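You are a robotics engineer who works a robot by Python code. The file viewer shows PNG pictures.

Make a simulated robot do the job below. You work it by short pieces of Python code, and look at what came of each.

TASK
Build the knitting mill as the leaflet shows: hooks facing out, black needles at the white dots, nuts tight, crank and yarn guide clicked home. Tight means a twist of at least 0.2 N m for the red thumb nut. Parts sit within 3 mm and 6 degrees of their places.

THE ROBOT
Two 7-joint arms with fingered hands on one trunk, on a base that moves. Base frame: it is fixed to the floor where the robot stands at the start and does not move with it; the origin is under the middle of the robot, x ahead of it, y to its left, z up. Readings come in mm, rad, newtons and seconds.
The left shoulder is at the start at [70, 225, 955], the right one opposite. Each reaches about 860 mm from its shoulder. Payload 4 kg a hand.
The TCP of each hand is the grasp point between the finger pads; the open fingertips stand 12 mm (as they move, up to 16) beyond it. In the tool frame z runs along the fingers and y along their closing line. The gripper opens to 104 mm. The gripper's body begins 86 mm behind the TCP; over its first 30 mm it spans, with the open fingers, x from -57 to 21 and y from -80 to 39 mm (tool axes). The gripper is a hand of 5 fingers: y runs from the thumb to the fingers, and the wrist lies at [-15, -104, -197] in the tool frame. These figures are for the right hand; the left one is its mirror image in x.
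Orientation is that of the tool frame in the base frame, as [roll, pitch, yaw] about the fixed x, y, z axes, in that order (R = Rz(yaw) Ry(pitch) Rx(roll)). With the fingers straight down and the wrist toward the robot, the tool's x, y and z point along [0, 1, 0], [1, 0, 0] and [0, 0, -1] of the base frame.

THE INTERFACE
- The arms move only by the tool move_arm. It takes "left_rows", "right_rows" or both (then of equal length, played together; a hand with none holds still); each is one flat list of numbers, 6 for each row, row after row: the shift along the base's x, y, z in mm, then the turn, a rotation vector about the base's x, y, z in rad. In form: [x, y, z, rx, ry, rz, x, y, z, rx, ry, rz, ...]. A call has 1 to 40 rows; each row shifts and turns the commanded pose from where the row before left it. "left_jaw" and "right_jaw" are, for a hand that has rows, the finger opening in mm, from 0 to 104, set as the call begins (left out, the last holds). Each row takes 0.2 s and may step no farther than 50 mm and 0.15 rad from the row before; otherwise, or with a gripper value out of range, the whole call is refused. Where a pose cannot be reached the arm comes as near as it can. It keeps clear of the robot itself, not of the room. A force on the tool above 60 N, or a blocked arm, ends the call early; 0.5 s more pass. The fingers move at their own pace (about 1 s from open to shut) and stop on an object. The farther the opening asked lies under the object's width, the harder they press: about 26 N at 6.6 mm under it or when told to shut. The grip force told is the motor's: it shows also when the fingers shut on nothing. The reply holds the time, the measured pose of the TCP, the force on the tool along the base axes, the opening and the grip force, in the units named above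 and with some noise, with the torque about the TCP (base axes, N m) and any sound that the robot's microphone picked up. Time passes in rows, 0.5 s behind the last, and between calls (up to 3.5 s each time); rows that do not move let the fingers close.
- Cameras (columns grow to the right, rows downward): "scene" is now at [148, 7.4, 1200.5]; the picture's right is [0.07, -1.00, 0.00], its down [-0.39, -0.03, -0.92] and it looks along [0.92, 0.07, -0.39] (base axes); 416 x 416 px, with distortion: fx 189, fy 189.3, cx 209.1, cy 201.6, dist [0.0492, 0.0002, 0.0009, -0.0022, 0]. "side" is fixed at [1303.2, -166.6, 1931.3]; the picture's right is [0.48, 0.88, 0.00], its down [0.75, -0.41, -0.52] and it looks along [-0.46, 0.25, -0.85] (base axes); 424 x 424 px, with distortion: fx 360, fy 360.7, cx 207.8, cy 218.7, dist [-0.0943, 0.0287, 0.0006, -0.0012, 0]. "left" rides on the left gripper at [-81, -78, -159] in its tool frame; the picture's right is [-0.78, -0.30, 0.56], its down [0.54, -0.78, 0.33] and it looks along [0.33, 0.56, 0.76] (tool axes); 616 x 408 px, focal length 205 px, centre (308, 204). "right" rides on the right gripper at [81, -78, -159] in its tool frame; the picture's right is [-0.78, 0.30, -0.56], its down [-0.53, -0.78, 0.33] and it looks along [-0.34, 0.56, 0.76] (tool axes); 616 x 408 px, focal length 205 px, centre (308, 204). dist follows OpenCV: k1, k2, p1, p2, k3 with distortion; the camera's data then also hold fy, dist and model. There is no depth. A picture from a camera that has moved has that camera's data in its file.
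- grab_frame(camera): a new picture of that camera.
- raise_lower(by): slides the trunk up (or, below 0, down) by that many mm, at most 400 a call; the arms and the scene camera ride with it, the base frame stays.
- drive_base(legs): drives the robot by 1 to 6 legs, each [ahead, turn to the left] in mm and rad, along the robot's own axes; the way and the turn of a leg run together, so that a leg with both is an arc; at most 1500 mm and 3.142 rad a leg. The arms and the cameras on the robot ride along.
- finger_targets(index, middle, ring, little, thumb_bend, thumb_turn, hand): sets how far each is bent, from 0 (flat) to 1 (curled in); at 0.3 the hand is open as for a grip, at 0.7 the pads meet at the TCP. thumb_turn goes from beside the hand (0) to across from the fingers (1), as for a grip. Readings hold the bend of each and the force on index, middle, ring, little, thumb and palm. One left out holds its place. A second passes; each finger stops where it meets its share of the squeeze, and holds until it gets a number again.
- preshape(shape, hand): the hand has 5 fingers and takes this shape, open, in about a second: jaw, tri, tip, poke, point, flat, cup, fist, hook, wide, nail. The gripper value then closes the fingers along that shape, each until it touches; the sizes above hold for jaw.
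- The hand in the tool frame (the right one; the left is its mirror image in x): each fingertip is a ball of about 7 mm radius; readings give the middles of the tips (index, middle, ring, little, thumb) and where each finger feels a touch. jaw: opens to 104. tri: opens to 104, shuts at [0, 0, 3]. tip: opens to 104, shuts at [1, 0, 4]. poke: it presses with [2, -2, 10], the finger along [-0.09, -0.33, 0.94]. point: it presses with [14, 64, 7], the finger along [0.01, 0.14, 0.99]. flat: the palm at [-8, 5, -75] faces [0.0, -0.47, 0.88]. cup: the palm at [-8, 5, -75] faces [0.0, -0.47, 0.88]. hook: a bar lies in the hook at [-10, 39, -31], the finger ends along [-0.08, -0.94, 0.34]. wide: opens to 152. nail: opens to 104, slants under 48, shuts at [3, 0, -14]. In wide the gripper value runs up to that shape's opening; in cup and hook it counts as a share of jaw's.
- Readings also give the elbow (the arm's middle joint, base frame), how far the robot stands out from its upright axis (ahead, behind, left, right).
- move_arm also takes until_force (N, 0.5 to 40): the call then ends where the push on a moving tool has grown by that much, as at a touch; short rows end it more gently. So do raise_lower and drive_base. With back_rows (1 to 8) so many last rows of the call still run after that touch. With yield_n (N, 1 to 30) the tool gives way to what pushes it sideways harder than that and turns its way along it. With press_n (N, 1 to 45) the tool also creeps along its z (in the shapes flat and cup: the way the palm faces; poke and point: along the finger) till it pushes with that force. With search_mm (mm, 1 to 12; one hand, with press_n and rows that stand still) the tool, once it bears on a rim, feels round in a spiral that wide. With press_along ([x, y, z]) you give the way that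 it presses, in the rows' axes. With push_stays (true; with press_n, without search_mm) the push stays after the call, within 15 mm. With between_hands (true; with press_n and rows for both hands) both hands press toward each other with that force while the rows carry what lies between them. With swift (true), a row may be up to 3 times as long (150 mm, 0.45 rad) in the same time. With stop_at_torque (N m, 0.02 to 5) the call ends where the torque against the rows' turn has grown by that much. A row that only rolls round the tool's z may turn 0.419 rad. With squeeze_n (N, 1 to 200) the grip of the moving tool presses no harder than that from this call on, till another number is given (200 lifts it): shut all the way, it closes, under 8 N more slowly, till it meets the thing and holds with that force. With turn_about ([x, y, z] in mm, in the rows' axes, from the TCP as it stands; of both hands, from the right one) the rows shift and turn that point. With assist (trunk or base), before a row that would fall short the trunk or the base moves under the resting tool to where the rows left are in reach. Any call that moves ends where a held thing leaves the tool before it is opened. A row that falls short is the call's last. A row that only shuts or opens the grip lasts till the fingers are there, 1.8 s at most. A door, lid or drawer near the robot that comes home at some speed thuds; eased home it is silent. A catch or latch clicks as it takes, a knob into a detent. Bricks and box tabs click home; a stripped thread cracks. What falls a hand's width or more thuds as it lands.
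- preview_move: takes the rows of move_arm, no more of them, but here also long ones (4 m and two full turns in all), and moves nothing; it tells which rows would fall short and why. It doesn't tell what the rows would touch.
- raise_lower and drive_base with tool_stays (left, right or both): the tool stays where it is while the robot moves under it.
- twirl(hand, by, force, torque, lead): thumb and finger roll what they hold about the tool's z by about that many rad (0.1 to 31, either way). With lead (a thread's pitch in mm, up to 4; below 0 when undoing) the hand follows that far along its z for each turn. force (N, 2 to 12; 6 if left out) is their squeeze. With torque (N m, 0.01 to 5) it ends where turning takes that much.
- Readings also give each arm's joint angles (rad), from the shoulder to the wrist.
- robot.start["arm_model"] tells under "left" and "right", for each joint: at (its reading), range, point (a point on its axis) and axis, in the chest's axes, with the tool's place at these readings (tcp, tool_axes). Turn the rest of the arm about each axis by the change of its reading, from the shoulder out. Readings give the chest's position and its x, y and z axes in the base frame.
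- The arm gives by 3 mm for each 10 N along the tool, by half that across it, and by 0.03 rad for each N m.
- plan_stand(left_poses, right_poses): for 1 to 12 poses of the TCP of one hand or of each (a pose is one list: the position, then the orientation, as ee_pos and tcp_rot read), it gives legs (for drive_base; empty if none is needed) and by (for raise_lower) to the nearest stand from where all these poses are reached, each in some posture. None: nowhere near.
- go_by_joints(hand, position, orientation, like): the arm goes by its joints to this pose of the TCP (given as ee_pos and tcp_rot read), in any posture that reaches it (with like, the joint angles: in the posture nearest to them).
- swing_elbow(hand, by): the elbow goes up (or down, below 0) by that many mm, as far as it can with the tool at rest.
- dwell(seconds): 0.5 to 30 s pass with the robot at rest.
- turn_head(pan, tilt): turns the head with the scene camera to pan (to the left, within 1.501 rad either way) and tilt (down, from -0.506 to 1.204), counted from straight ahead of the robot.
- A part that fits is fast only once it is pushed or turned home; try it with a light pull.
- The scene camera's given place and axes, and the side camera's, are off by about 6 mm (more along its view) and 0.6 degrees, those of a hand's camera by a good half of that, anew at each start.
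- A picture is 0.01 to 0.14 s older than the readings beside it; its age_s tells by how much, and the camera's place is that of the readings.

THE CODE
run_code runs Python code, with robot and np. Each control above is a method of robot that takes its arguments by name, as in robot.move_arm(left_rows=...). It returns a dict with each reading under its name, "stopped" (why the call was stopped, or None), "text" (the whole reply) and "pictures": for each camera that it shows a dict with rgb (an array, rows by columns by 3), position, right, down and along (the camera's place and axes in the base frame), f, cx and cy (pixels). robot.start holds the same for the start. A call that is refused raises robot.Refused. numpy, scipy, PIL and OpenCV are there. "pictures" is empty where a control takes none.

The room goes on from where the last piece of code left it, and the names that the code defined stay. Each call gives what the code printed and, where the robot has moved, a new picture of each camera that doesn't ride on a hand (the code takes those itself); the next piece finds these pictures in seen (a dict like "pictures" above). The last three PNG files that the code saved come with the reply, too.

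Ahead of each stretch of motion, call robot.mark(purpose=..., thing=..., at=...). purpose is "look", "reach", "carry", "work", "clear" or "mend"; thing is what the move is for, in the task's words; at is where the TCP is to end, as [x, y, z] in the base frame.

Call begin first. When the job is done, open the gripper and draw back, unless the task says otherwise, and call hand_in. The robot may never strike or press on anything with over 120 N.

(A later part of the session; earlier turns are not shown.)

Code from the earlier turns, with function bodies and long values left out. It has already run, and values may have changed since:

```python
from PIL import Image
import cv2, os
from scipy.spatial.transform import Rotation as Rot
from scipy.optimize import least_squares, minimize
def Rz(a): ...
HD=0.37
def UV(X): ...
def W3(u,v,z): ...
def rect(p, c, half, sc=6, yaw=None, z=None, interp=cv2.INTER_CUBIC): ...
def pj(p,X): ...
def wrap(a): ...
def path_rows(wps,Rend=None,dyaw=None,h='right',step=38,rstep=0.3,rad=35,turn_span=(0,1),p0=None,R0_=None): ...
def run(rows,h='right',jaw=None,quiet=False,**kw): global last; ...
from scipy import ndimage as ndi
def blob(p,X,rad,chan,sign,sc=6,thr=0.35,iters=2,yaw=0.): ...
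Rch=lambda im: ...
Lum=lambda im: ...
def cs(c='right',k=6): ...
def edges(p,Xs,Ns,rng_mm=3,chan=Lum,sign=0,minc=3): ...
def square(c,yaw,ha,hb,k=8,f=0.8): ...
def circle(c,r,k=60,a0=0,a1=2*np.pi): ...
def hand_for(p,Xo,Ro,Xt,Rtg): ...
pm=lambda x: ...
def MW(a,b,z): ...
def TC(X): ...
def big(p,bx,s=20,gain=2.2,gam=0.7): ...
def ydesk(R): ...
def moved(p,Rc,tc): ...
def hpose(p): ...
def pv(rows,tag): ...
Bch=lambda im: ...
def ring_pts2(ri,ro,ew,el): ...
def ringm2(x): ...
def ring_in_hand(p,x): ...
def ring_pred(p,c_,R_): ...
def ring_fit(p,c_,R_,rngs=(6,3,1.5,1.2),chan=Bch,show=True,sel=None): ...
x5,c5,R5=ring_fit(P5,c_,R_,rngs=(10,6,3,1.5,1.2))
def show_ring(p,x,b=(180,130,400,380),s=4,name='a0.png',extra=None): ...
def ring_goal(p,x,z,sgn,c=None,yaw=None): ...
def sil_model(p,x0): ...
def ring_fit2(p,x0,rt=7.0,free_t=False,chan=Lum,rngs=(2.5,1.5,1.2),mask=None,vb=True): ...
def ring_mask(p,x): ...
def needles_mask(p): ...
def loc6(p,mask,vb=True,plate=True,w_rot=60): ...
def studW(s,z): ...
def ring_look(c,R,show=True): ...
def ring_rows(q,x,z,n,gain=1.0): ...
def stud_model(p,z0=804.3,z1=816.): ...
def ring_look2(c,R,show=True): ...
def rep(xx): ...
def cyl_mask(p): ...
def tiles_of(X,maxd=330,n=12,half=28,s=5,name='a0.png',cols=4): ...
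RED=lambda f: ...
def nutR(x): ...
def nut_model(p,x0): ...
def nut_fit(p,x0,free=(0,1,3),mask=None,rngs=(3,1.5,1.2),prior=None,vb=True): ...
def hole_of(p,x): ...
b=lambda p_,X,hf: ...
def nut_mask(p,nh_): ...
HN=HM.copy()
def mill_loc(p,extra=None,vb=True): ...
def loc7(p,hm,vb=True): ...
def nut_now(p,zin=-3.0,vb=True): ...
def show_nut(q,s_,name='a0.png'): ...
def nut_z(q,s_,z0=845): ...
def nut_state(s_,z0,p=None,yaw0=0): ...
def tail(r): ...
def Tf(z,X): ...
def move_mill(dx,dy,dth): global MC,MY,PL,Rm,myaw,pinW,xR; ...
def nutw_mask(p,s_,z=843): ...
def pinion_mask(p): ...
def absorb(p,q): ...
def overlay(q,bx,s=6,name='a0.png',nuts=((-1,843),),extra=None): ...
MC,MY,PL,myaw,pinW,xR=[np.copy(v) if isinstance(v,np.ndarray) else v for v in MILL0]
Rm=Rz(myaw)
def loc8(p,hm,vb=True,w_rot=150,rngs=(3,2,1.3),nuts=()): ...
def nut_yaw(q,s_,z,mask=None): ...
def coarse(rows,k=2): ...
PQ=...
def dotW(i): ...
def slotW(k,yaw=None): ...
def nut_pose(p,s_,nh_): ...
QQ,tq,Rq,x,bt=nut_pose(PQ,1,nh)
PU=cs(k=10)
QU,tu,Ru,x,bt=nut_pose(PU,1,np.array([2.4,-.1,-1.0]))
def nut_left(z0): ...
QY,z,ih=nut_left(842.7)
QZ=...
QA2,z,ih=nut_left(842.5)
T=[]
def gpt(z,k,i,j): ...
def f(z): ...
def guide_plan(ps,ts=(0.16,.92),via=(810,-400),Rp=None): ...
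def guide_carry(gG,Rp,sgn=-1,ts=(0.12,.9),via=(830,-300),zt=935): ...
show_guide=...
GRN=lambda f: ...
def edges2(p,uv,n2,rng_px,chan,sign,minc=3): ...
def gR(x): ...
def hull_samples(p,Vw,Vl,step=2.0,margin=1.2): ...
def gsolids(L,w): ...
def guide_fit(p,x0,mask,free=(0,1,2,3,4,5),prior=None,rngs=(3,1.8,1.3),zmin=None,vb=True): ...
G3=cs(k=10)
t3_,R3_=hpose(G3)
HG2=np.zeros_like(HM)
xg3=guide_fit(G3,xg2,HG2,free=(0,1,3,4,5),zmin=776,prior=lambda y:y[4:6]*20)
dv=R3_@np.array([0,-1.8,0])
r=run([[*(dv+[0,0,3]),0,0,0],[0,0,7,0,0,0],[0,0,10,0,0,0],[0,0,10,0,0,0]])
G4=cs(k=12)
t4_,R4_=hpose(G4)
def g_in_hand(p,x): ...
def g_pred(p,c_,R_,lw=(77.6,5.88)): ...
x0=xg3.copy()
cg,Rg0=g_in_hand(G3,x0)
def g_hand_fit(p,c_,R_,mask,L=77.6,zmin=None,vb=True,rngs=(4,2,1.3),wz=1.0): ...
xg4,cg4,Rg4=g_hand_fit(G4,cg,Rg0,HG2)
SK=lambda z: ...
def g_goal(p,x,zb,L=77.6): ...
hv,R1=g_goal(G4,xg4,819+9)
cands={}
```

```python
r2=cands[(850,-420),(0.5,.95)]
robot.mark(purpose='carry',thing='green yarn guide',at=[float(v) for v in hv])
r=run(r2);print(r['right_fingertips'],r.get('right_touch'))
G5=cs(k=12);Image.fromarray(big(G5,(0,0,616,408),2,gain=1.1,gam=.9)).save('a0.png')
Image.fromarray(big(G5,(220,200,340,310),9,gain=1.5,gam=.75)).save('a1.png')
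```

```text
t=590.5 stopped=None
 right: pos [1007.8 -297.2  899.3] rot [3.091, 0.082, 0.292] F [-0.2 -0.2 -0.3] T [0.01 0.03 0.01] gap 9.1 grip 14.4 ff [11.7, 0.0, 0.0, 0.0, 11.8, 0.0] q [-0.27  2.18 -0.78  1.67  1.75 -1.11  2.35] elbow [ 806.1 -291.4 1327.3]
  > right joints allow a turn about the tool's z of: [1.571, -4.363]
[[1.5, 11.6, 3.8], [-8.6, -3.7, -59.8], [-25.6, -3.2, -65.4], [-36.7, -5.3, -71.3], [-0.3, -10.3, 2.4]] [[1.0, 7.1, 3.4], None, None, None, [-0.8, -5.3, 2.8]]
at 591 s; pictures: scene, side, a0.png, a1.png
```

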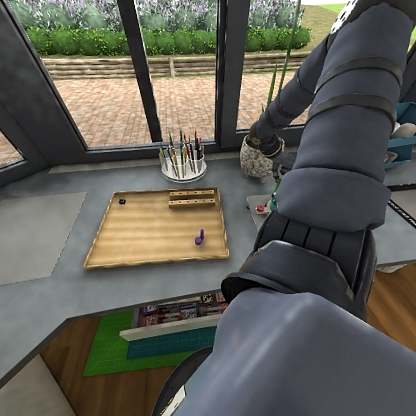

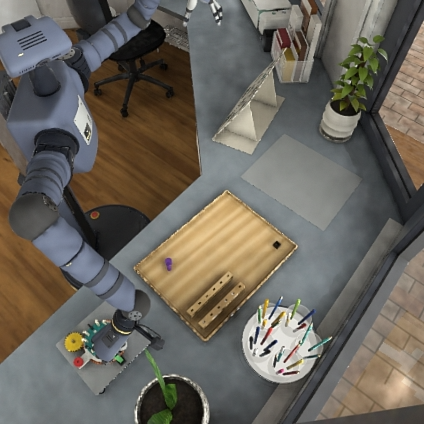

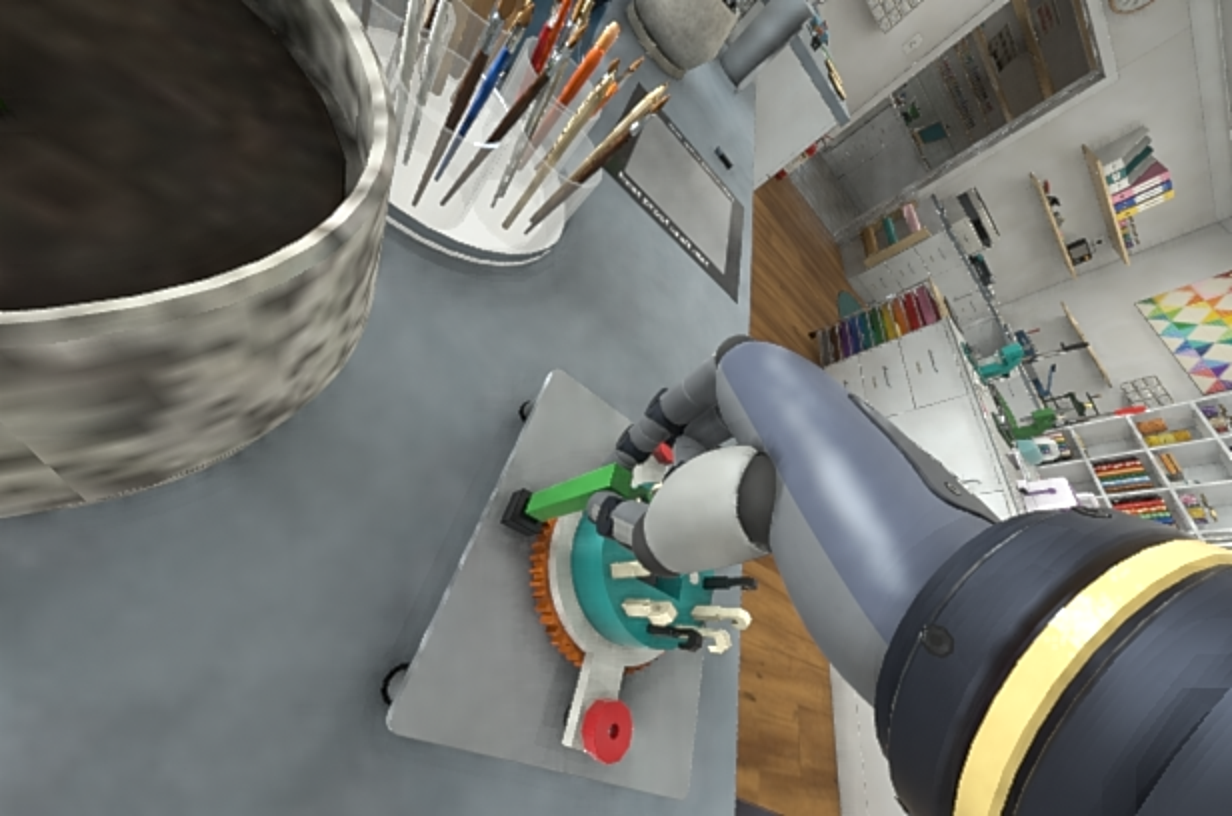

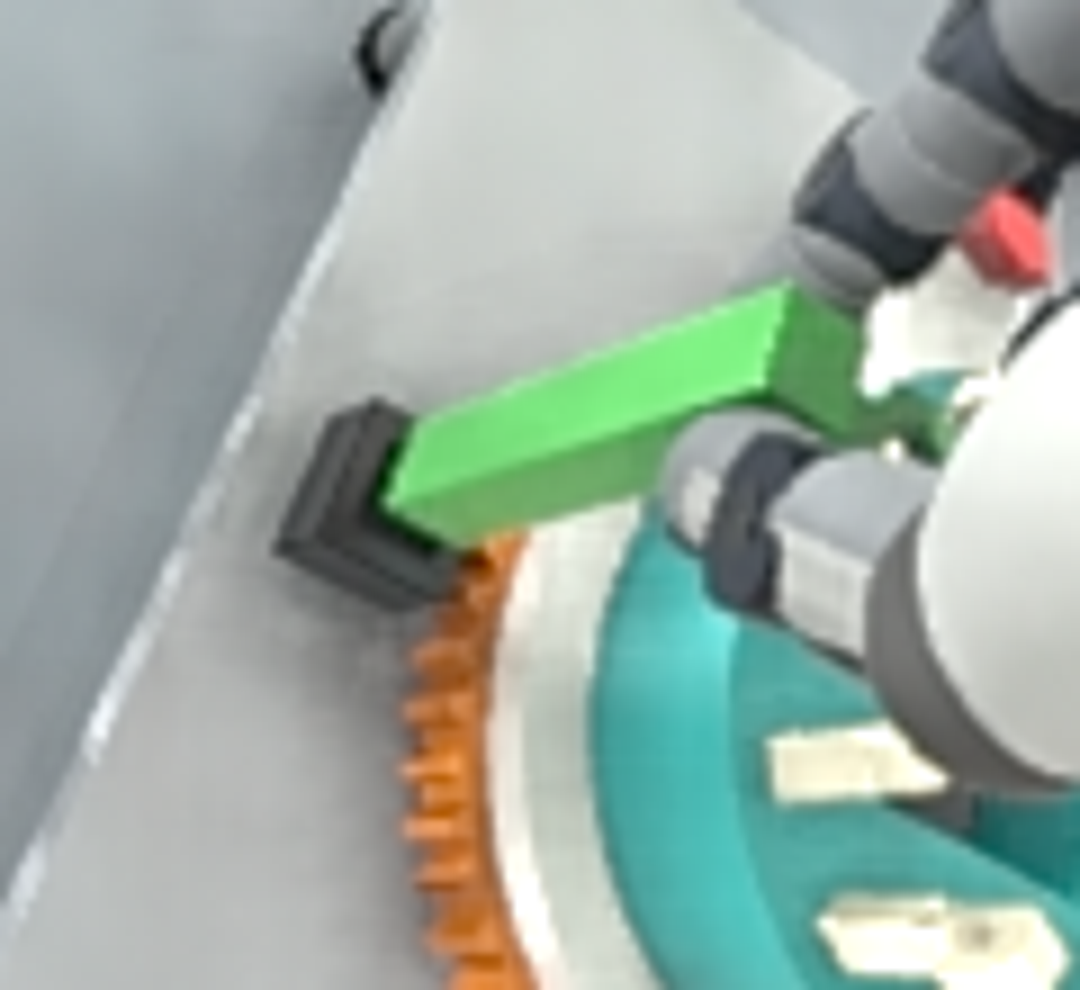

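```python
def box_fit(ps,masks,x0,free,rngs=(2.5,1.5,1.2),chan=Lum,sign=1):
    """socket: a,b,half,top z, yaw offset"""
    x=np.array(x0,float);free=list(free);U8=np.array([[i,j,k] for i in(-1,1) for j in(-1,1) for k in(0,1)],float)
    W=lambda y,L:MW(y[0],y[1],804.25)+(L*[y[2],y[2],y[3]-804.25])@Rz(myaw+y[4]).T
    for rg in rngs:
        D=[]
        for p,m in zip(ps,masks):
            Ls,Ns=hull_samples(p,W(x,U8),U8,step=1.5);uv=pj(p,W(x,Ls));ok=np.array([not m[int(round(u[1])),int(round(u[0]))] for u in uv]);Ls,Ns,uv=Ls[ok],Ns[ok],uv[ok]
            E=edges2(p,uv,Ns,rg,chan,sign,4);I=[e[0] for e in E];D.append((p,Ls[I],np.array([e[1] for e in E]),Ns[I]))
        def f(z):
            y=x.copy();y[free]=z;return np.concatenate([np.sum((pj(p,W(y,L))-U)*N,1) for p,L,U,N in D])
        o=least_squares(f,x[free],loss='cauchy',f_scale=max(.2,rg*.12),x_scale='jac');x[free]=o.x
    print('  n',[len(d[1]) for d in D],'med',np.median(abs(o.fun)).round(2),x.round(3));return x
def gear_mask(p):
    m=np.zeros((408,616),np.uint8);V=np.vstack([circle(MW(0,0,z),68.5,60)[0] for z in(804.3,816.3)]);cv2.fillConvexPoly(m,cv2.convexHull(np.round(pj(p,V)).astype(np.int32)),1);return m
def post_mask(p,x,grow=3):
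    m=np.zeros((408,616),np.uint8)
    for V in gsolids(x[6],x[7]): cv2.fillConvexPoly(m,cv2.convexHull(np.round(pj(p,x[:3]+V@gR(x).T)).astype(np.int32)),1)
    return cv2.dilate(m,np.ones((grow,grow),np.uint8))
xs=box_fit([QQ,QU,QY,QA2],[gear_mask(q_) for q_ in(QQ,QU,QY,QA2)],[79.8,.3,10,819,0],(0,1,2,3,4))
x5=g_pred(G5,cg4,Rg4)
HB=HG2|HN&(np.arange(616)[None]>318)
H5=loc9(G5,HB|post_mask(G5,x5),nuts=((-1,843),(1,843)),wd=1.0);print(nut_z(H5,1,842.5)[:2])
x5=g_pred(H5,cg4,Rg4)
xs5=box_fit([H5],[gear_mask(H5)|post_mask(H5,x5)],xs,(0,1))
T=[np.clip(rect(q_,SK(819),16,14,yaw=myaw)/255*2.2,0,1)**.7*255 for q_ in (QU,QA2,H5)]
T=[np.ascontiguousarray(t_.astype(np.uint8)) for t_ in T]
for t_ in T:
    for hf in (6.3,10): cv2.rectangle(t_,(int(224-hf*14),int(224-hf*14)),(int(224+hf*14),int(224+hf*14)),(255,0,0),1)
Image.fromarray(np.hstack(T)).save('a0.png')
```

```text
Traceback (most recent call last):
  File "code282", line 21, in <module>
    xs=box_fit([QQ,QU,QY,QA2],[gear_mask(q_) for q_ in(QQ,QU,QY,QA2)],[79.8,.3,10,819,0],(0,1,2,3,4))
  File "code282", line 9, in box_fit
    Ls,Ns=hull_samples(p,W(x,U8),U8,step=1.5);uv=pj(p,W(x,Ls));ok=np.array([not m[int(round(u[1])),int(round(u[0]))] for u in uv]);Ls,Ns,uv=Ls[ok],Ns[ok],uv[ok]
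                                                                                ~^^^^^^^^^^^^^^^^^^^^^^^^^^^^^^^^^^^
IndexError: index 408 is out of bounds for axis 0 with size 408
at 591 s; pictures: none, as the robot has not moved
```

```python
VS=[QQ,QU,QZ];print([pj(q_,SK(819))[0].round() for q_ in VS+[QA2]])
xs=box_fit(VS[:2],[gear_mask(q_) for q_ in VS[:2]],[79.8,.3,10,819,0],(0,1,2,3,4))
x5=g_pred(G5,cg4,Rg4)
HB=HG2|(HN&(np.arange(616)[None]>318)).astype(np.uint8)
H5=loc9(G5,HB|post_mask(G5,x5),nuts=((-1,843),(1,843)),wd=1.0);print(nut_z(H5,1,842.5)[:2])
x5=g_pred(H5,cg4,Rg4)
xs5=box_fit([H5],[gear_mask(H5)|post_mask(H5,x5)],xs,(0,1))
xs6=box_fit([QQ,QU,H5],[gear_mask(QQ),gear_mask(QU),gear_mask(H5)|post_mask(H5,x5)],xs,(0,1,2,3,4))
T=[np.clip(rect(q_,SK(819),16,14,yaw=myaw)/255*2.2,0,1)**.7*255 for q_ in (QU,QQ,H5)]
T=[np.ascontiguousarray(t_.astype(np.uint8)) for t_ in T]
for t_ in T:
    for hf in (6.3,10): cv2.rectangle(t_,(int(224-hf*14),int(224-hf*14)),(int(224+hf*14),int(224+hf*14)),(255,0,0),1)
Image.fromarray(np.hstack(T)).save('a0.png')
```

```text
[array([148., 288.]), array([138., 287.]), array([145., 242.]), array([153., 333.])]
  n [72, 81] med 0.08 [ 79.75   0.24  10.5  821.61  -0.  ]
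dots [] plate 51 0.12 ring 42 0.1 moved [-1.29 -7.1   6.31]
(np.float64(844.182054982067), np.float64(0.0710935646359998))
  n [28] med 0.07 [ 78.74  -0.54  10.5  821.61  -0.  ]
  n [72, 81, 27] med 0.11 [ 79.75   0.27  10.45 822.31  -0.  ]
at 591 s; pictures: a0.png
```

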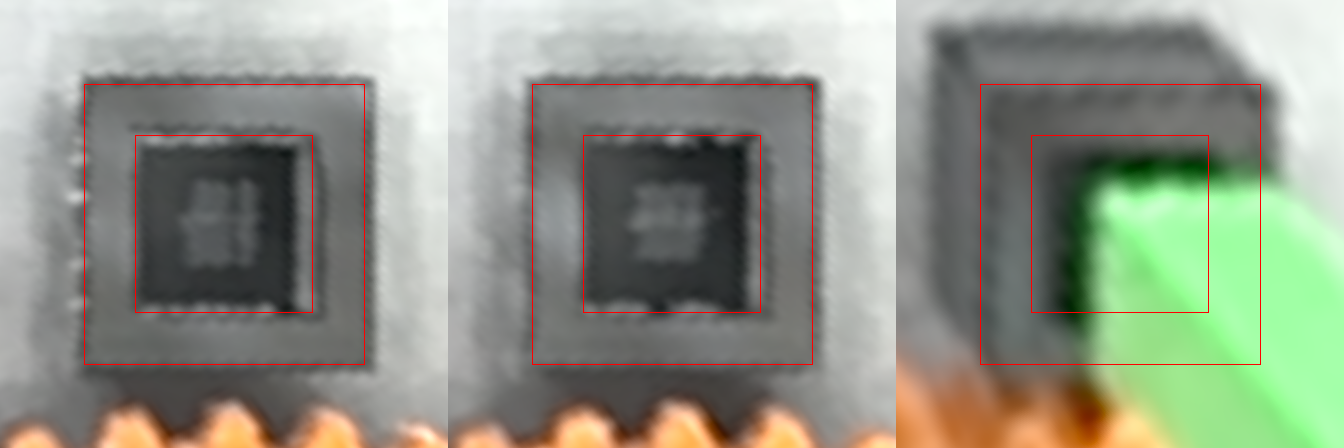

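```python
def sock_pts(zt=820.5,H=10.4,hh=7.1):
    sq=lambda h,z,n=8:square(SK(z),myaw,h,h,n,1.0)[0]
    return np.vstack([sq(H,zt),sq(H,804.25),sq(hh,zt,6)])
overlay(H5,(180,170,390,405),5,nuts=((-1,842.4),(1,842.4)),extra=sock_pts(),name='a0.png')
overlay(G5,(180,170,390,405),5,nuts=((-1,842.4),(1,842.4)),extra=sock_pts(),name='a1.png')
print(Rot.from_matrix(hpose(H5)[1]@hpose(G5)[1].T).as_rotvec().round(4),hpose(H5)[0]-hpose(G5)[0])
```

```text
[ 0.03 -0.01 -0.01] [-0.34 -2.65  2.7 ]
at 591 s; pictures: a0.png, a1.png
```

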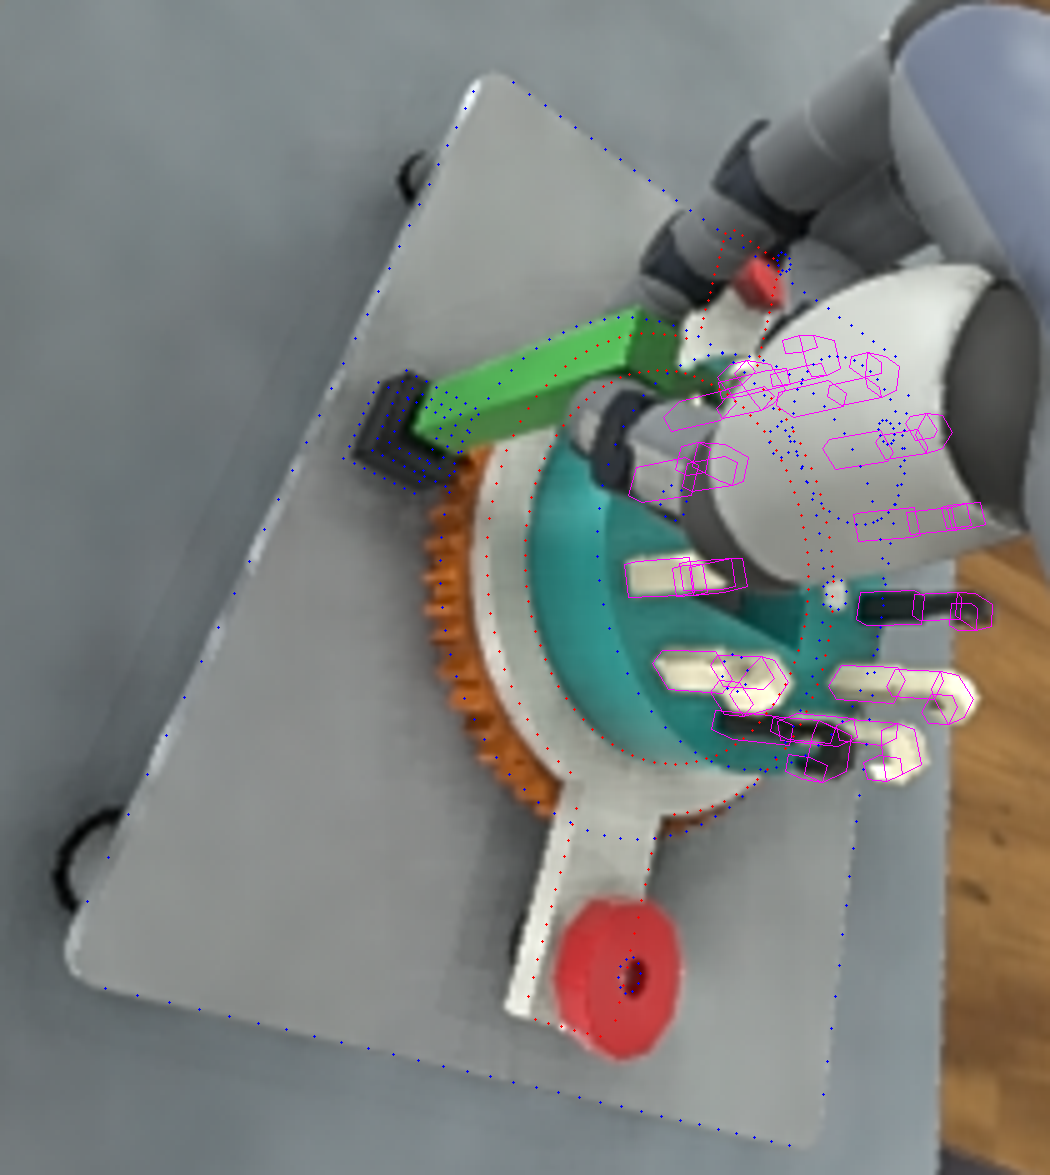

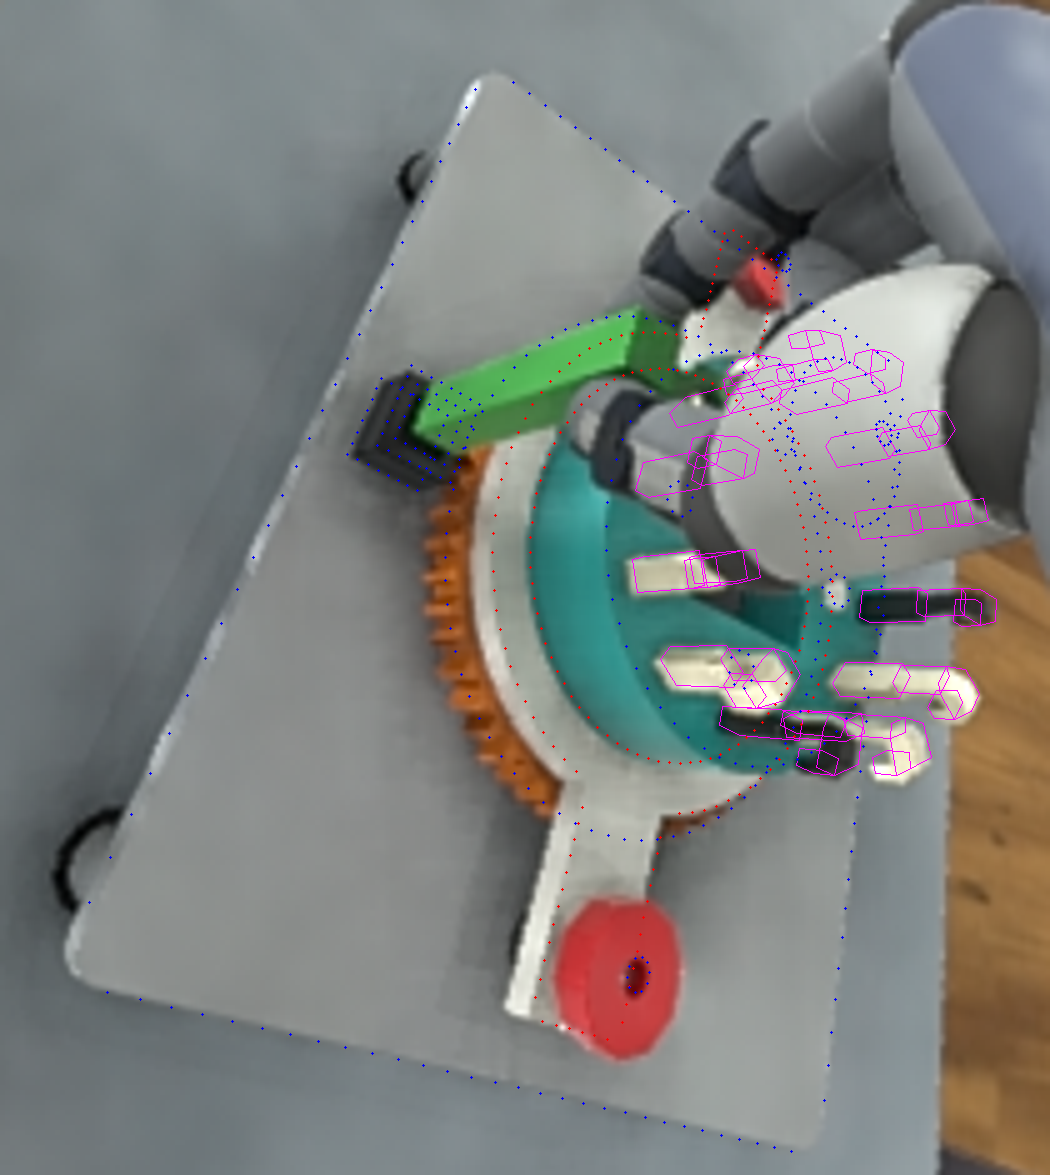

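```python
U8=np.array([[i,j,k] for i in(-1,1) for j in(-1,1) for k in(0,1)],float)
rob=lambda r,c:np.sign(r)*c*np.sqrt(np.log1p((r/c)**2))
def loc10(p,hm,zt=820.5,free_zt=True,vb=True,w_rot=200,rngs=(2.5,1.8,1.3),sock=True,ws=1.0):
    q=p;SW=lambda L,zt_:SK(804.25)+(L*[10.45,10.45,zt_-804.25])@Rm.T;R00=hpose(p)[1]
    for rg in rngs:
        nm=needles_mask(q);cm=cyl_mask(q);rm=ring_mask(q,xR);base=hm|nm;nn=nutw_mask(q,1,842.4)|nutw_mask(q,-1,842.4)
        DT=lambda m:ndi.distance_transform_edt(1-m);D0=DT(base);D1=DT(base|cm|nn);D2=DT(base|cm|rm|nn|pinion_mask(q));D3=DT(hm|gear_mask(q))
        ok=lambda D,u,d:0<=u[0]<615 and 0<=u[1]<407 and D[int(round(u[1])),int(round(u[0]))]>d
        ob=[]
        for X,ch,sg,rad,d in [(dotW(k),Rch,1,6,3.6) for k in range(4)]+[(studW(s_,842.4),Rch,-1,5.5,5) for s_ in(1,-1)]:
            if ok(D0,pj(q,X)[0],d) and (sg>0 or ok(DT(cm),pj(q,X)[0],3)):
                Xb,pk=blob(q,X,rad,ch,sg)
                if pk>30 and np.linalg.norm(Xb-X)<4: ob.append((X,pj(q,Xb)[0]))
        Xs,Ns=pm([*PL,myaw,103.3,115.6]);back=np.sum((q['position']-Xs)*Ns,1)<0
        E1=[e for e in edges(q,Xs,Ns,rg+.5,Lum,-1,2) if back[e[0]] and ok(D2,e[1],3)]
        Xr,Nr=sil_model(q,xR)(xR);E2=[e for e in edges(q,Xr,Nr,min(rg,2),Lum,-1,4) if ok(D1,e[1],2)]
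        XX=np.array([Xs[e[0]] for e in E1]+[Xr[e[0]] for e in E2]);U=np.array([e[1] for e in E1+E2]);Nn=np.array([e[2] for e in E1+E2])
        E3=[]
        if sock:
            Ls,N3=hull_samples(q,SW(U8,zt),U8,step=1.5);E3=[e for e in edges2(q,pj(q,SW(Ls,zt)),N3,rg,Lum,1,4) if ok(D3,e[1],1)]
        I3=[e[0] for e in E3];U3=np.array([e[1] for e in E3]);rv0=Rot.from_matrix(R00@hpose(q)[1].T).as_rotvec()
        def f(z,raw=False):
            Rc=Rot.from_rotvec(z[3:6]).as_matrix();T=lambda X:(X-MC)@Rc.T+MC+z[:3];c=max(.3,rg*.25)
            a=np.concatenate([(pj(q,T(X))[0]-u) for X,u in ob]+[[]]);b_=np.sum((pj(q,T(XX))-U)*Nn,1);c_=np.sum((pj(q,T(SW(Ls[I3],z[6])))-U3)*N3[I3],1) if E3 else np.zeros(0)
            if raw: return a,b_,c_
            return np.concatenate([rob(a,c*1.5)*1.5,rob(b_,c)*.6,rob(c_,c)*ws,(z[3:5]+rv0[:2])*w_rot,z[:3]*.01,[(z[6]-zt)*(0.01 if free_zt else 100)]])
        s=least_squares(f,[0,0,0,0,0,0,zt],x_scale=[1,1,1,.005,.005,.005,1]);z=s.x;a,b_,c_=f(z,True);zt=z[6]
        Ri=Rot.from_rotvec(z[3:6]).as_matrix().T;q=moved(q,Ri,MC-Ri@(MC+z[:3]))
    if vb: print('pts',a.round(2).tolist(),'edges',len(b_),np.median(abs(b_)).round(2),'socket',len(c_),np.median(abs(c_)).round(2) if len(c_) else '','zt',zt.round(2),'hand moved',(hpose(q)[0]-hpose(p)[0]).round(2),Rot.from_matrix(hpose(q)[1]@R00.T).as_rotvec().round(3))
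    return q
x5=g_pred(G5,cg4,Rg4);H5=loc10(G5,HB|post_mask(G5,x5))
for q_ in (PQ,PU): loc10(q_,HN|nut_mask(q_,np.array([3,0,-1.]))) 
overlay(H5,(230,220,310,300),13,nuts=((-1,842.4),(1,842.4)),extra=sock_pts(),name='a0.png')
```

```text
pts [0.21, -0.96] edges 94 0.63 socket 26 0.06 zt 818.86 hand moved [1.13 0.55 2.18] [0. 0. 0.]
pts [0.02, -0.48, -0.05, -0.32, -0.36, -0.26, 0.53, 0.07] edges 138 0.32 socket 70 0.07 zt 822.66 hand moved [ 0.6  -0.28  0.73] [ 0.01 -0.   -0.  ]
pts [-0.19, -0.15, -0.09, -0.07, -0.21, -0.13, 0.72, -0.21] edges 131 0.33 socket 80 0.07 zt 820.19 hand moved [ 0.51 -1.46 -0.81] [ 0. -0.  0.]
at 591 s; pictures: a0.png
```

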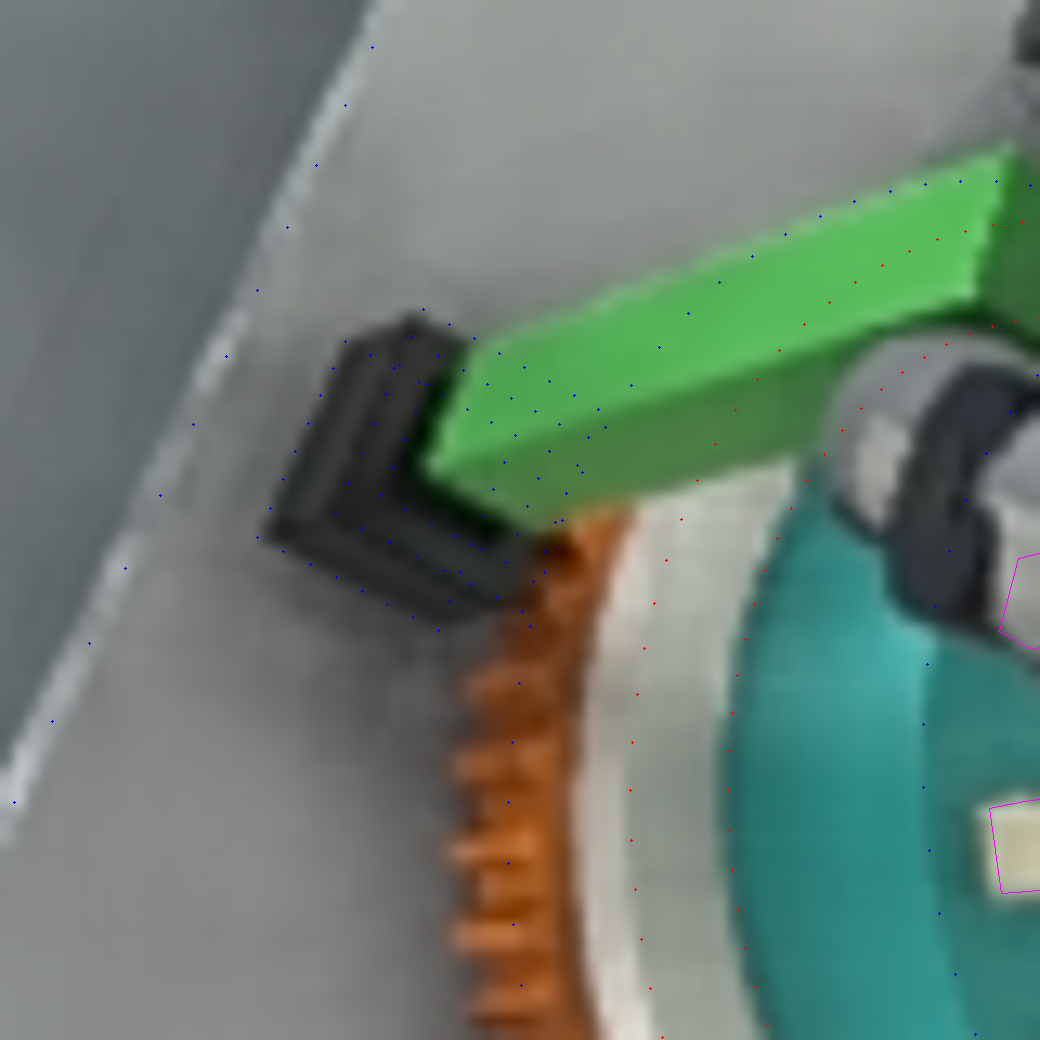

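```python
GRN0=GRN
def g_look(p,c_,R_,L=77.6,show=True):
    global GRN
    x=g_pred(p,c_,R_);q=loc10(p,HB|post_mask(p,x),zt=819,free_zt=False,ws=2.0);out=None
    for nm_,ch in (('chroma',GRN0),('green-red',lambda f:f[...,1]-0.8*f[...,0])):
        GRN=ch;x,c2,R2=g_hand_fit(q,c_,R_,HG2,L=L,rngs=(2.5,1.6,1.3),vb=False);R=gR(x);bt=x[:3]-L*R[:,2]
        print(nm_,'foot',((bt-SK(819))@Rm).round(2),'top',((x[:3]-SK(819))@Rm).round(2),'axis',(R[:,2]@Rm*100).round(1),'yaw',np.degrees(wrap(x[3]-myaw-np.pi)).round(1),'in hand',c2.round(2),(c2-L*R2[:,2]).round(2))
        if out is None: out=(q,x,c2,R2)
    GRN=GRN0
    if show: show_guide(q,out[1],(240,225,320,285),14,extra=sock_pts(819,10.45,6.3),gain=1.6)
    return out
H5,x5,cg5,Rg5=g_look(G5,cg4,Rg4)
Image.fromarray(big(G5,(245,235,285,275),25,gain=2.2,gam=.8)).save('a1.png')
```

```text
pts [0.26, -0.99] edges 94 0.62 socket 26 0.05 zt 819.0 hand moved [1.21 0.63 2.23] [0. 0. 0.]
chroma foot [ 2.64  1.04 10.92] top [ 2.9   0.6  88.51] axis [  0.3  -0.6 100. ] yaw 2.8 in hand [ 0.38  2.26 -6.29] [ 6.37 -2.01 70.96]
green-red foot [ 2.44  0.71 10.77] top [ 4.26  1.8  88.34] axis [  2.3   1.4 100. ] yaw -1.1 in hand [ 1.72  1.03 -6.28] [ 6.2  -1.69 71.14]
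at 591 s; pictures: a0.png, a1.png
```

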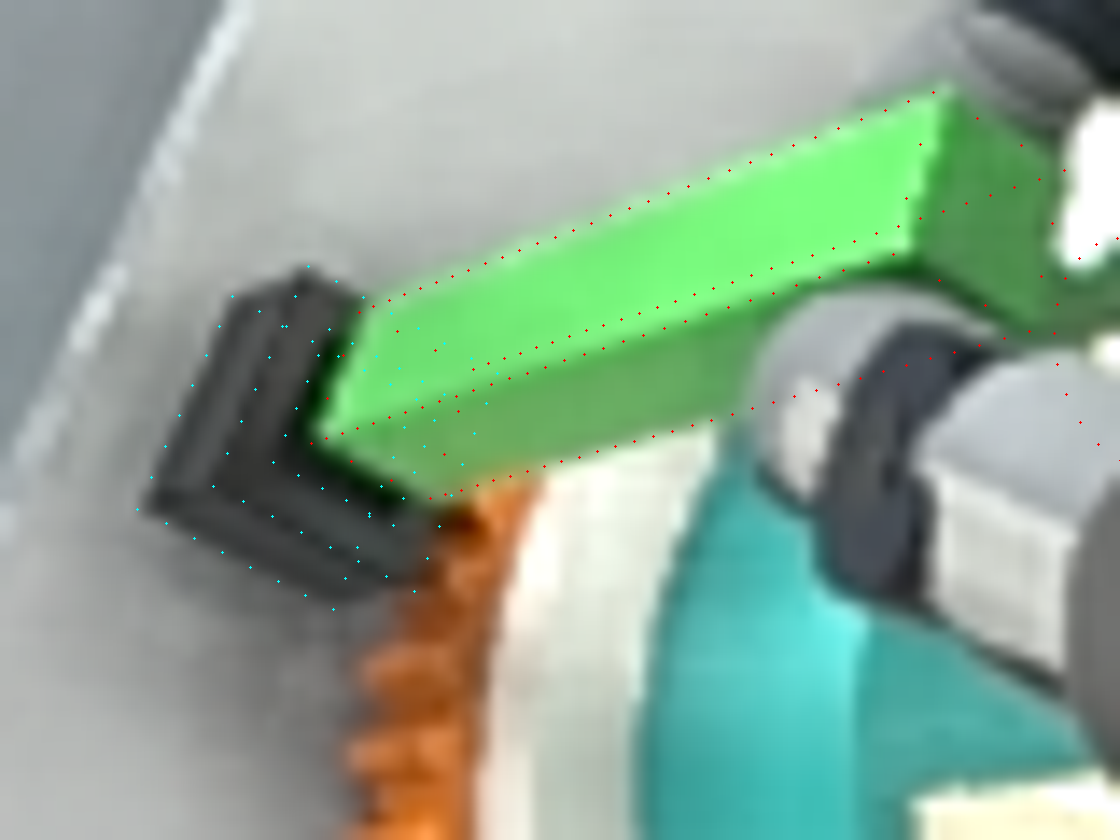

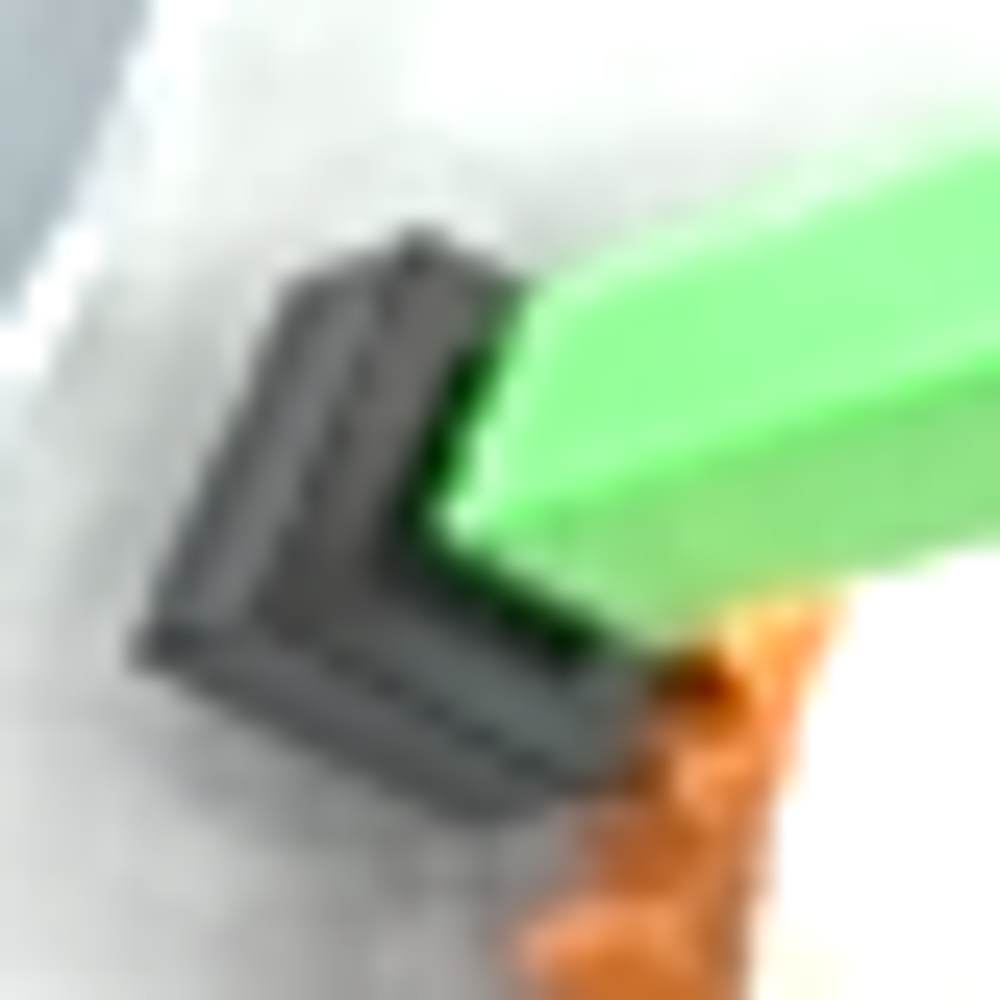

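```python
def edges_any(p,uv,n2,rg,chan,minc=4):
    A={e[0]:e for e in edges2(p,uv,n2,rg,chan,1,minc)};B={e[0]:e for e in edges2(p,uv,n2,rg,chan,-1,minc)};g=ndi.gaussian_filter(chan(p['f32']).astype(np.float32),.5);out=[]
    st=lambda e:abs(np.diff(ndi.map_coordinates(g,np.array([e[1]-.9*e[2],e[1]+.9*e[2]]).T[::-1],order=1))[0])
    for i in sorted(set(A)|set(B)): out.append(max([d[i] for d in(A,B) if i in d],key=st))
    return out
def g_fit2(p,c_,R_,L=77.6,w=5.9,zfoot=None,rngs=(1.8,1.3,1.2)):
    t,Rt=hpose(p);x=g_pred(p,c_,R_,(L,w))[:6]
    # local: the camera sees the -x face (outer) and one y face
    v=(p['position']-x[:3])@gR(x);sx,sy=np.sign(v[0]),np.sign(v[1]);P3=lambda i,j,z:np.array([i*sx*w,j*sy*w,z])
    SEG=[(P3(1,1,-L+2),P3(1,1,-24),Lum,1),(P3(1,-1,0),P3(1,1,0),Lum,1),(P3(1,1,0),P3(-1,1,0),Lum,.5),(P3(1,-1,-L+3),P3(1,-1,-2),GRN0,.7),(P3(-1,1,-L+3),P3(-1,1,-35),GRN0,.7),(P3(1,-1,0),P3(-1,-1,0),GRN0,.5),(P3(-1,-1,0),P3(-1,0,0),GRN0,.5)]
    if zfoot is None: SEG+=[(P3(1,-1,-L),P3(1,1,-L),Lum,1.5),(P3(1,1,-L),P3(-1,1,-L),Lum,1.5)]
    for rg in rngs:
        LL=[];UU=[];NN=[];WW=[];KK=[];R=gR(x)
        for k,(a,c,ch,wt) in enumerate(SEG):
            u2=pj(p,x[:3]+np.array([a,c])@R.T);l=np.linalg.norm(u2[1]-u2[0]);n=np.array([-(u2[1]-u2[0])[1],(u2[1]-u2[0])[0]])/l
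            ss=np.linspace(1.5/l,1-1.5/l,max(2,int(l/1.5)));Ls=a+ss[:,None]*(c-a);Xw=x[:3]+Ls@R.T
            if zfoot is not None: Ls=Ls[Xw[:,2]>zfoot];Xw=Xw[Xw[:,2]>zfoot]
            for i,u,n_ in edges_any(p,pj(p,Xw),np.tile(n,(len(Ls),1)),rg,ch): LL.append(Ls[i]);UU.append(u);NN.append(n_);WW.append(wt);KK.append(k)
        LL,UU,NN,WW,KK=map(np.array,(LL,UU,NN,WW,KK))
        res=lambda y:np.sum((pj(p,y[:3]+LL@gR(y).T)-UU)*NN,1)
        o=least_squares(lambda y:np.append(rob(res(y),.3)*WW,(((y[:3]-t)@Rt)[2]+6.3)*1.0),x,x_scale=[1,1,1,.02,.02,.02]);x=o.x
    r_=res(x);print('  seg',[(int((KK==k).sum()),float(np.median(r_[KK==k]).round(2))) for k in sorted(set(KK))])
    x=np.array([*x,L,w]);c2,R2=g_in_hand(p,x);R=gR(x);bt=x[:3]-L*R[:,2]
    print('foot',((bt-SK(819))@Rm).round(2),'top',((x[:3]-SK(819))@Rm).round(2),'axis',(R[:,2]@Rm*100).round(1),'yaw',np.degrees(wrap(x[3]-myaw-np.pi)).round(1),'in hand',c2.round(2),(c2-L*R2[:,2]).round(2))
    return x,c2,R2
x5,cg5,Rg5=g_fit2(H5,cg5,Rg5);_=g_fit2(G4,cg4,Rg4)
show_guide(H5,x5,(240,225,320,285),14,extra=sock_pts(819,10.45,6.3),gain=1.3)
```

```text
seg [(18, -0.0), (7, 0.01), (7, 0.05), (27, 0.05), (13, 0.06), (7, -0.09), (3, -0.89), (6, 0.04), (6, -0.06)]
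foot [ 2.44  0.89 11.02] top [ 2.07 -0.11 88.61] axis [ -0.5  -1.3 100. ] yaw 0.9 in hand [-0.44  3.   -6.29] [ 6.18 -1.86 70.88]
  seg [(17, 0.03), (7, 0.07), (7, -0.11), (27, 0.04), (13, -0.14), (7, -0.01), (3, -0.57), (6, -0.02), (5, 0.04)]
foot [ 85.79 647.18 -31.8 ] top [ 85.84 651.14  45.7 ] axis [ 0.1  5.1 99.9] yaw -178.1 in hand [-1.22  2.33 -6.34] [ 5.53 -1.52 70.87]
at 591 s; pictures: a0.png
```

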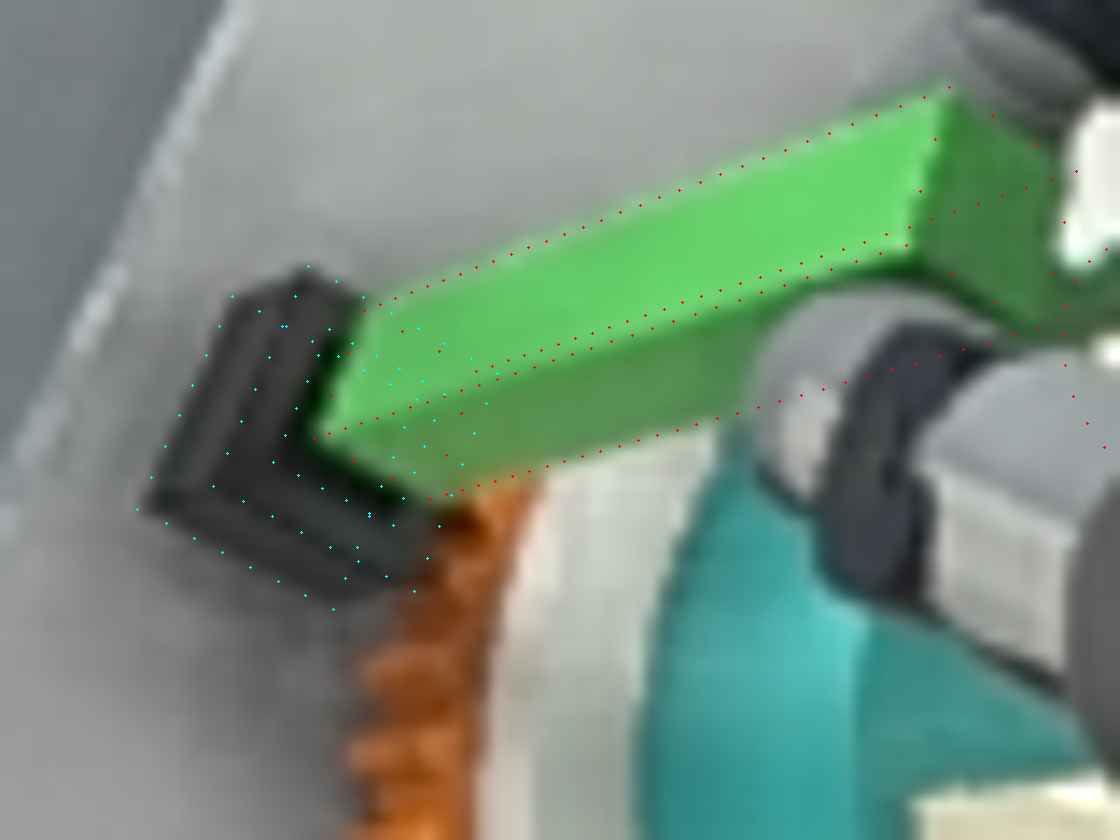

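```python
t5,R5=hpose(H5);bt=x5[:3]-77.6*gR(x5)[:,2];dv=SK(822)-bt;print(dv)
robot.mark(purpose='carry',thing='green yarn guide',at=[float(v) for v in t5+dv])
r=run([[*(dv/2),0,0,-0.007]]*2)
def g_look2(c_,R_,zfoot=None):
    p=cs(k=12);x=g_pred(p,c_,R_);q=loc10(p,HB|post_mask(p,x),zt=819,free_zt=False,ws=2.0);x,c2,R2=g_fit2(q,c_,R_,zfoot=zfoot)
    show_guide(q,x,(240,225,320,285),14,extra=sock_pts(819,10.45,6.3),gain=1.6);return q,x,c2,R2
H6,x6,cg6,Rg6=g_look2(cg5,Rg5)
print(((hpose(H6)[0]-t5)@Rm).round(2))
```

```text
[-2.04 -1.61 -8.02]
t=591.3 stopped=None
 right: pos [1005.4 -296.9  890.2] rot [3.091, 0.083, 0.285] F [ 0.2 -0.1  0.2] T [-0.01  0.    0.  ] gap 8.8 grip 14.1 ff [11.5, 0.1, 0.0, 0.0, 11.6, 0.0] q [-0.29  2.16 -0.77  1.67  1.74 -1.1   2.37] elbow [ 805.2 -295.  1322.9]
  > right joints allow a turn about the tool's z of: [1.571, -4.538]
pts [0.13, -1.39] edges 92 0.75 socket 28 0.08 zt 819.0 hand moved [1.02 2.56 0.87] [0. 0. 0.]
  seg [(16, 0.02), (7, -0.0), (7, 0.03), (27, 0.09), (13, -0.04), (7, -0.16), (6, 0.04), (6, -0.02)]
foot [0.79 1.51 2.45] top [ 0.41  1.3  80.05] axis [ -0.5  -0.3 100. ] yaw -0.5 in hand [-0.21  2.65 -6.32] [ 6.38 -1.47 70.89]
[-1.87  1.07 -8.56]
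at 591 s; pictures: scene, side, a0.png
```

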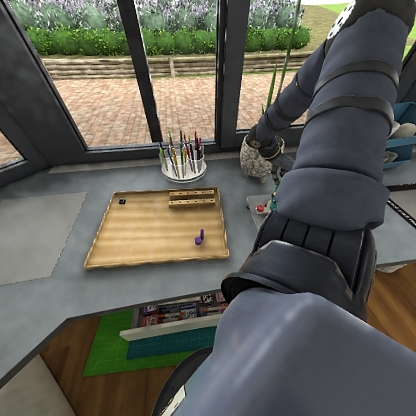

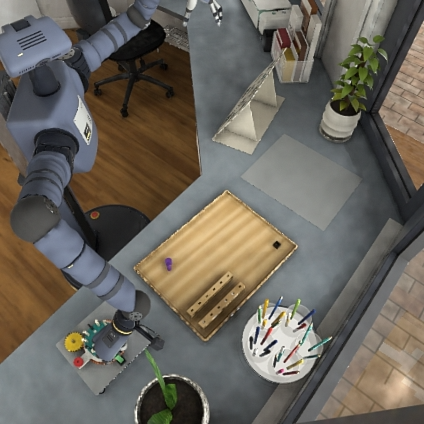

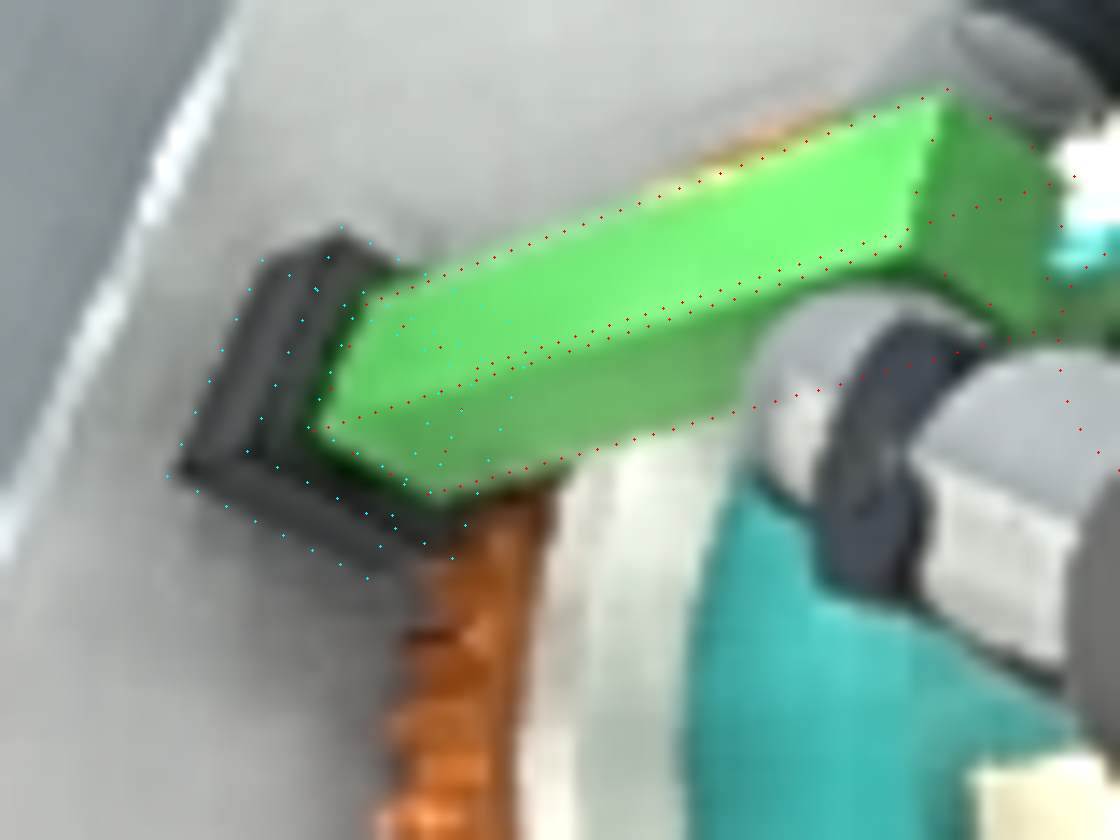

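```python
bt=x6[:3]-77.6*gR(x6)[:,2];dv=SK(820.7)-bt;print(dv@Rm)
r=run([[*dv,0,0,0]])
H7,x7,cg7,Rg7=g_look2(cg6,Rg6)
print(((hpose(H7)[0]-hpose(H6)[0])@Rm).round(2))
```

```text
[-0.79 -1.51 -0.75]
t=591.9 stopped=None
 right: pos [1005.2 -298.6  890.1] rot [3.09, 0.081, 0.286] F [0.4 0.3 0.5] T [ 0.   -0.02  0.02] gap 8.8 grip 13.8 ff [11.7, 0.1, 0.1, 0.0, 11.7, 0.0] q [-0.28  2.16 -0.77  1.67  1.74 -1.1   2.37] elbow [ 805.2 -295.  1322.9]
  > right joints allow a turn about the tool's z of: [1.571, -4.538]
pts [0.21, -0.89] edges 94 0.58 socket 27 0.07 zt 819.0 hand moved [3.63 1.2  0.52] [0. 0. 0.]
  seg [(15, -0.02), (7, -0.0), (7, 0.04), (27, 0.05), (13, 0.0), (7, -0.2), (2, -1.05), (6, 0.04), (6, -0.03)]
foot [-0.32 -0.29  1.59] top [-0.71 -0.72 79.19] axis [ -0.5  -0.6 100. ] yaw -0.4 in hand [-0.2   2.66 -6.3 ] [ 6.42 -1.46 70.9 ]
[-1.13 -1.99 -0.84]
at 592 s; pictures: scene, side, a0.png
```

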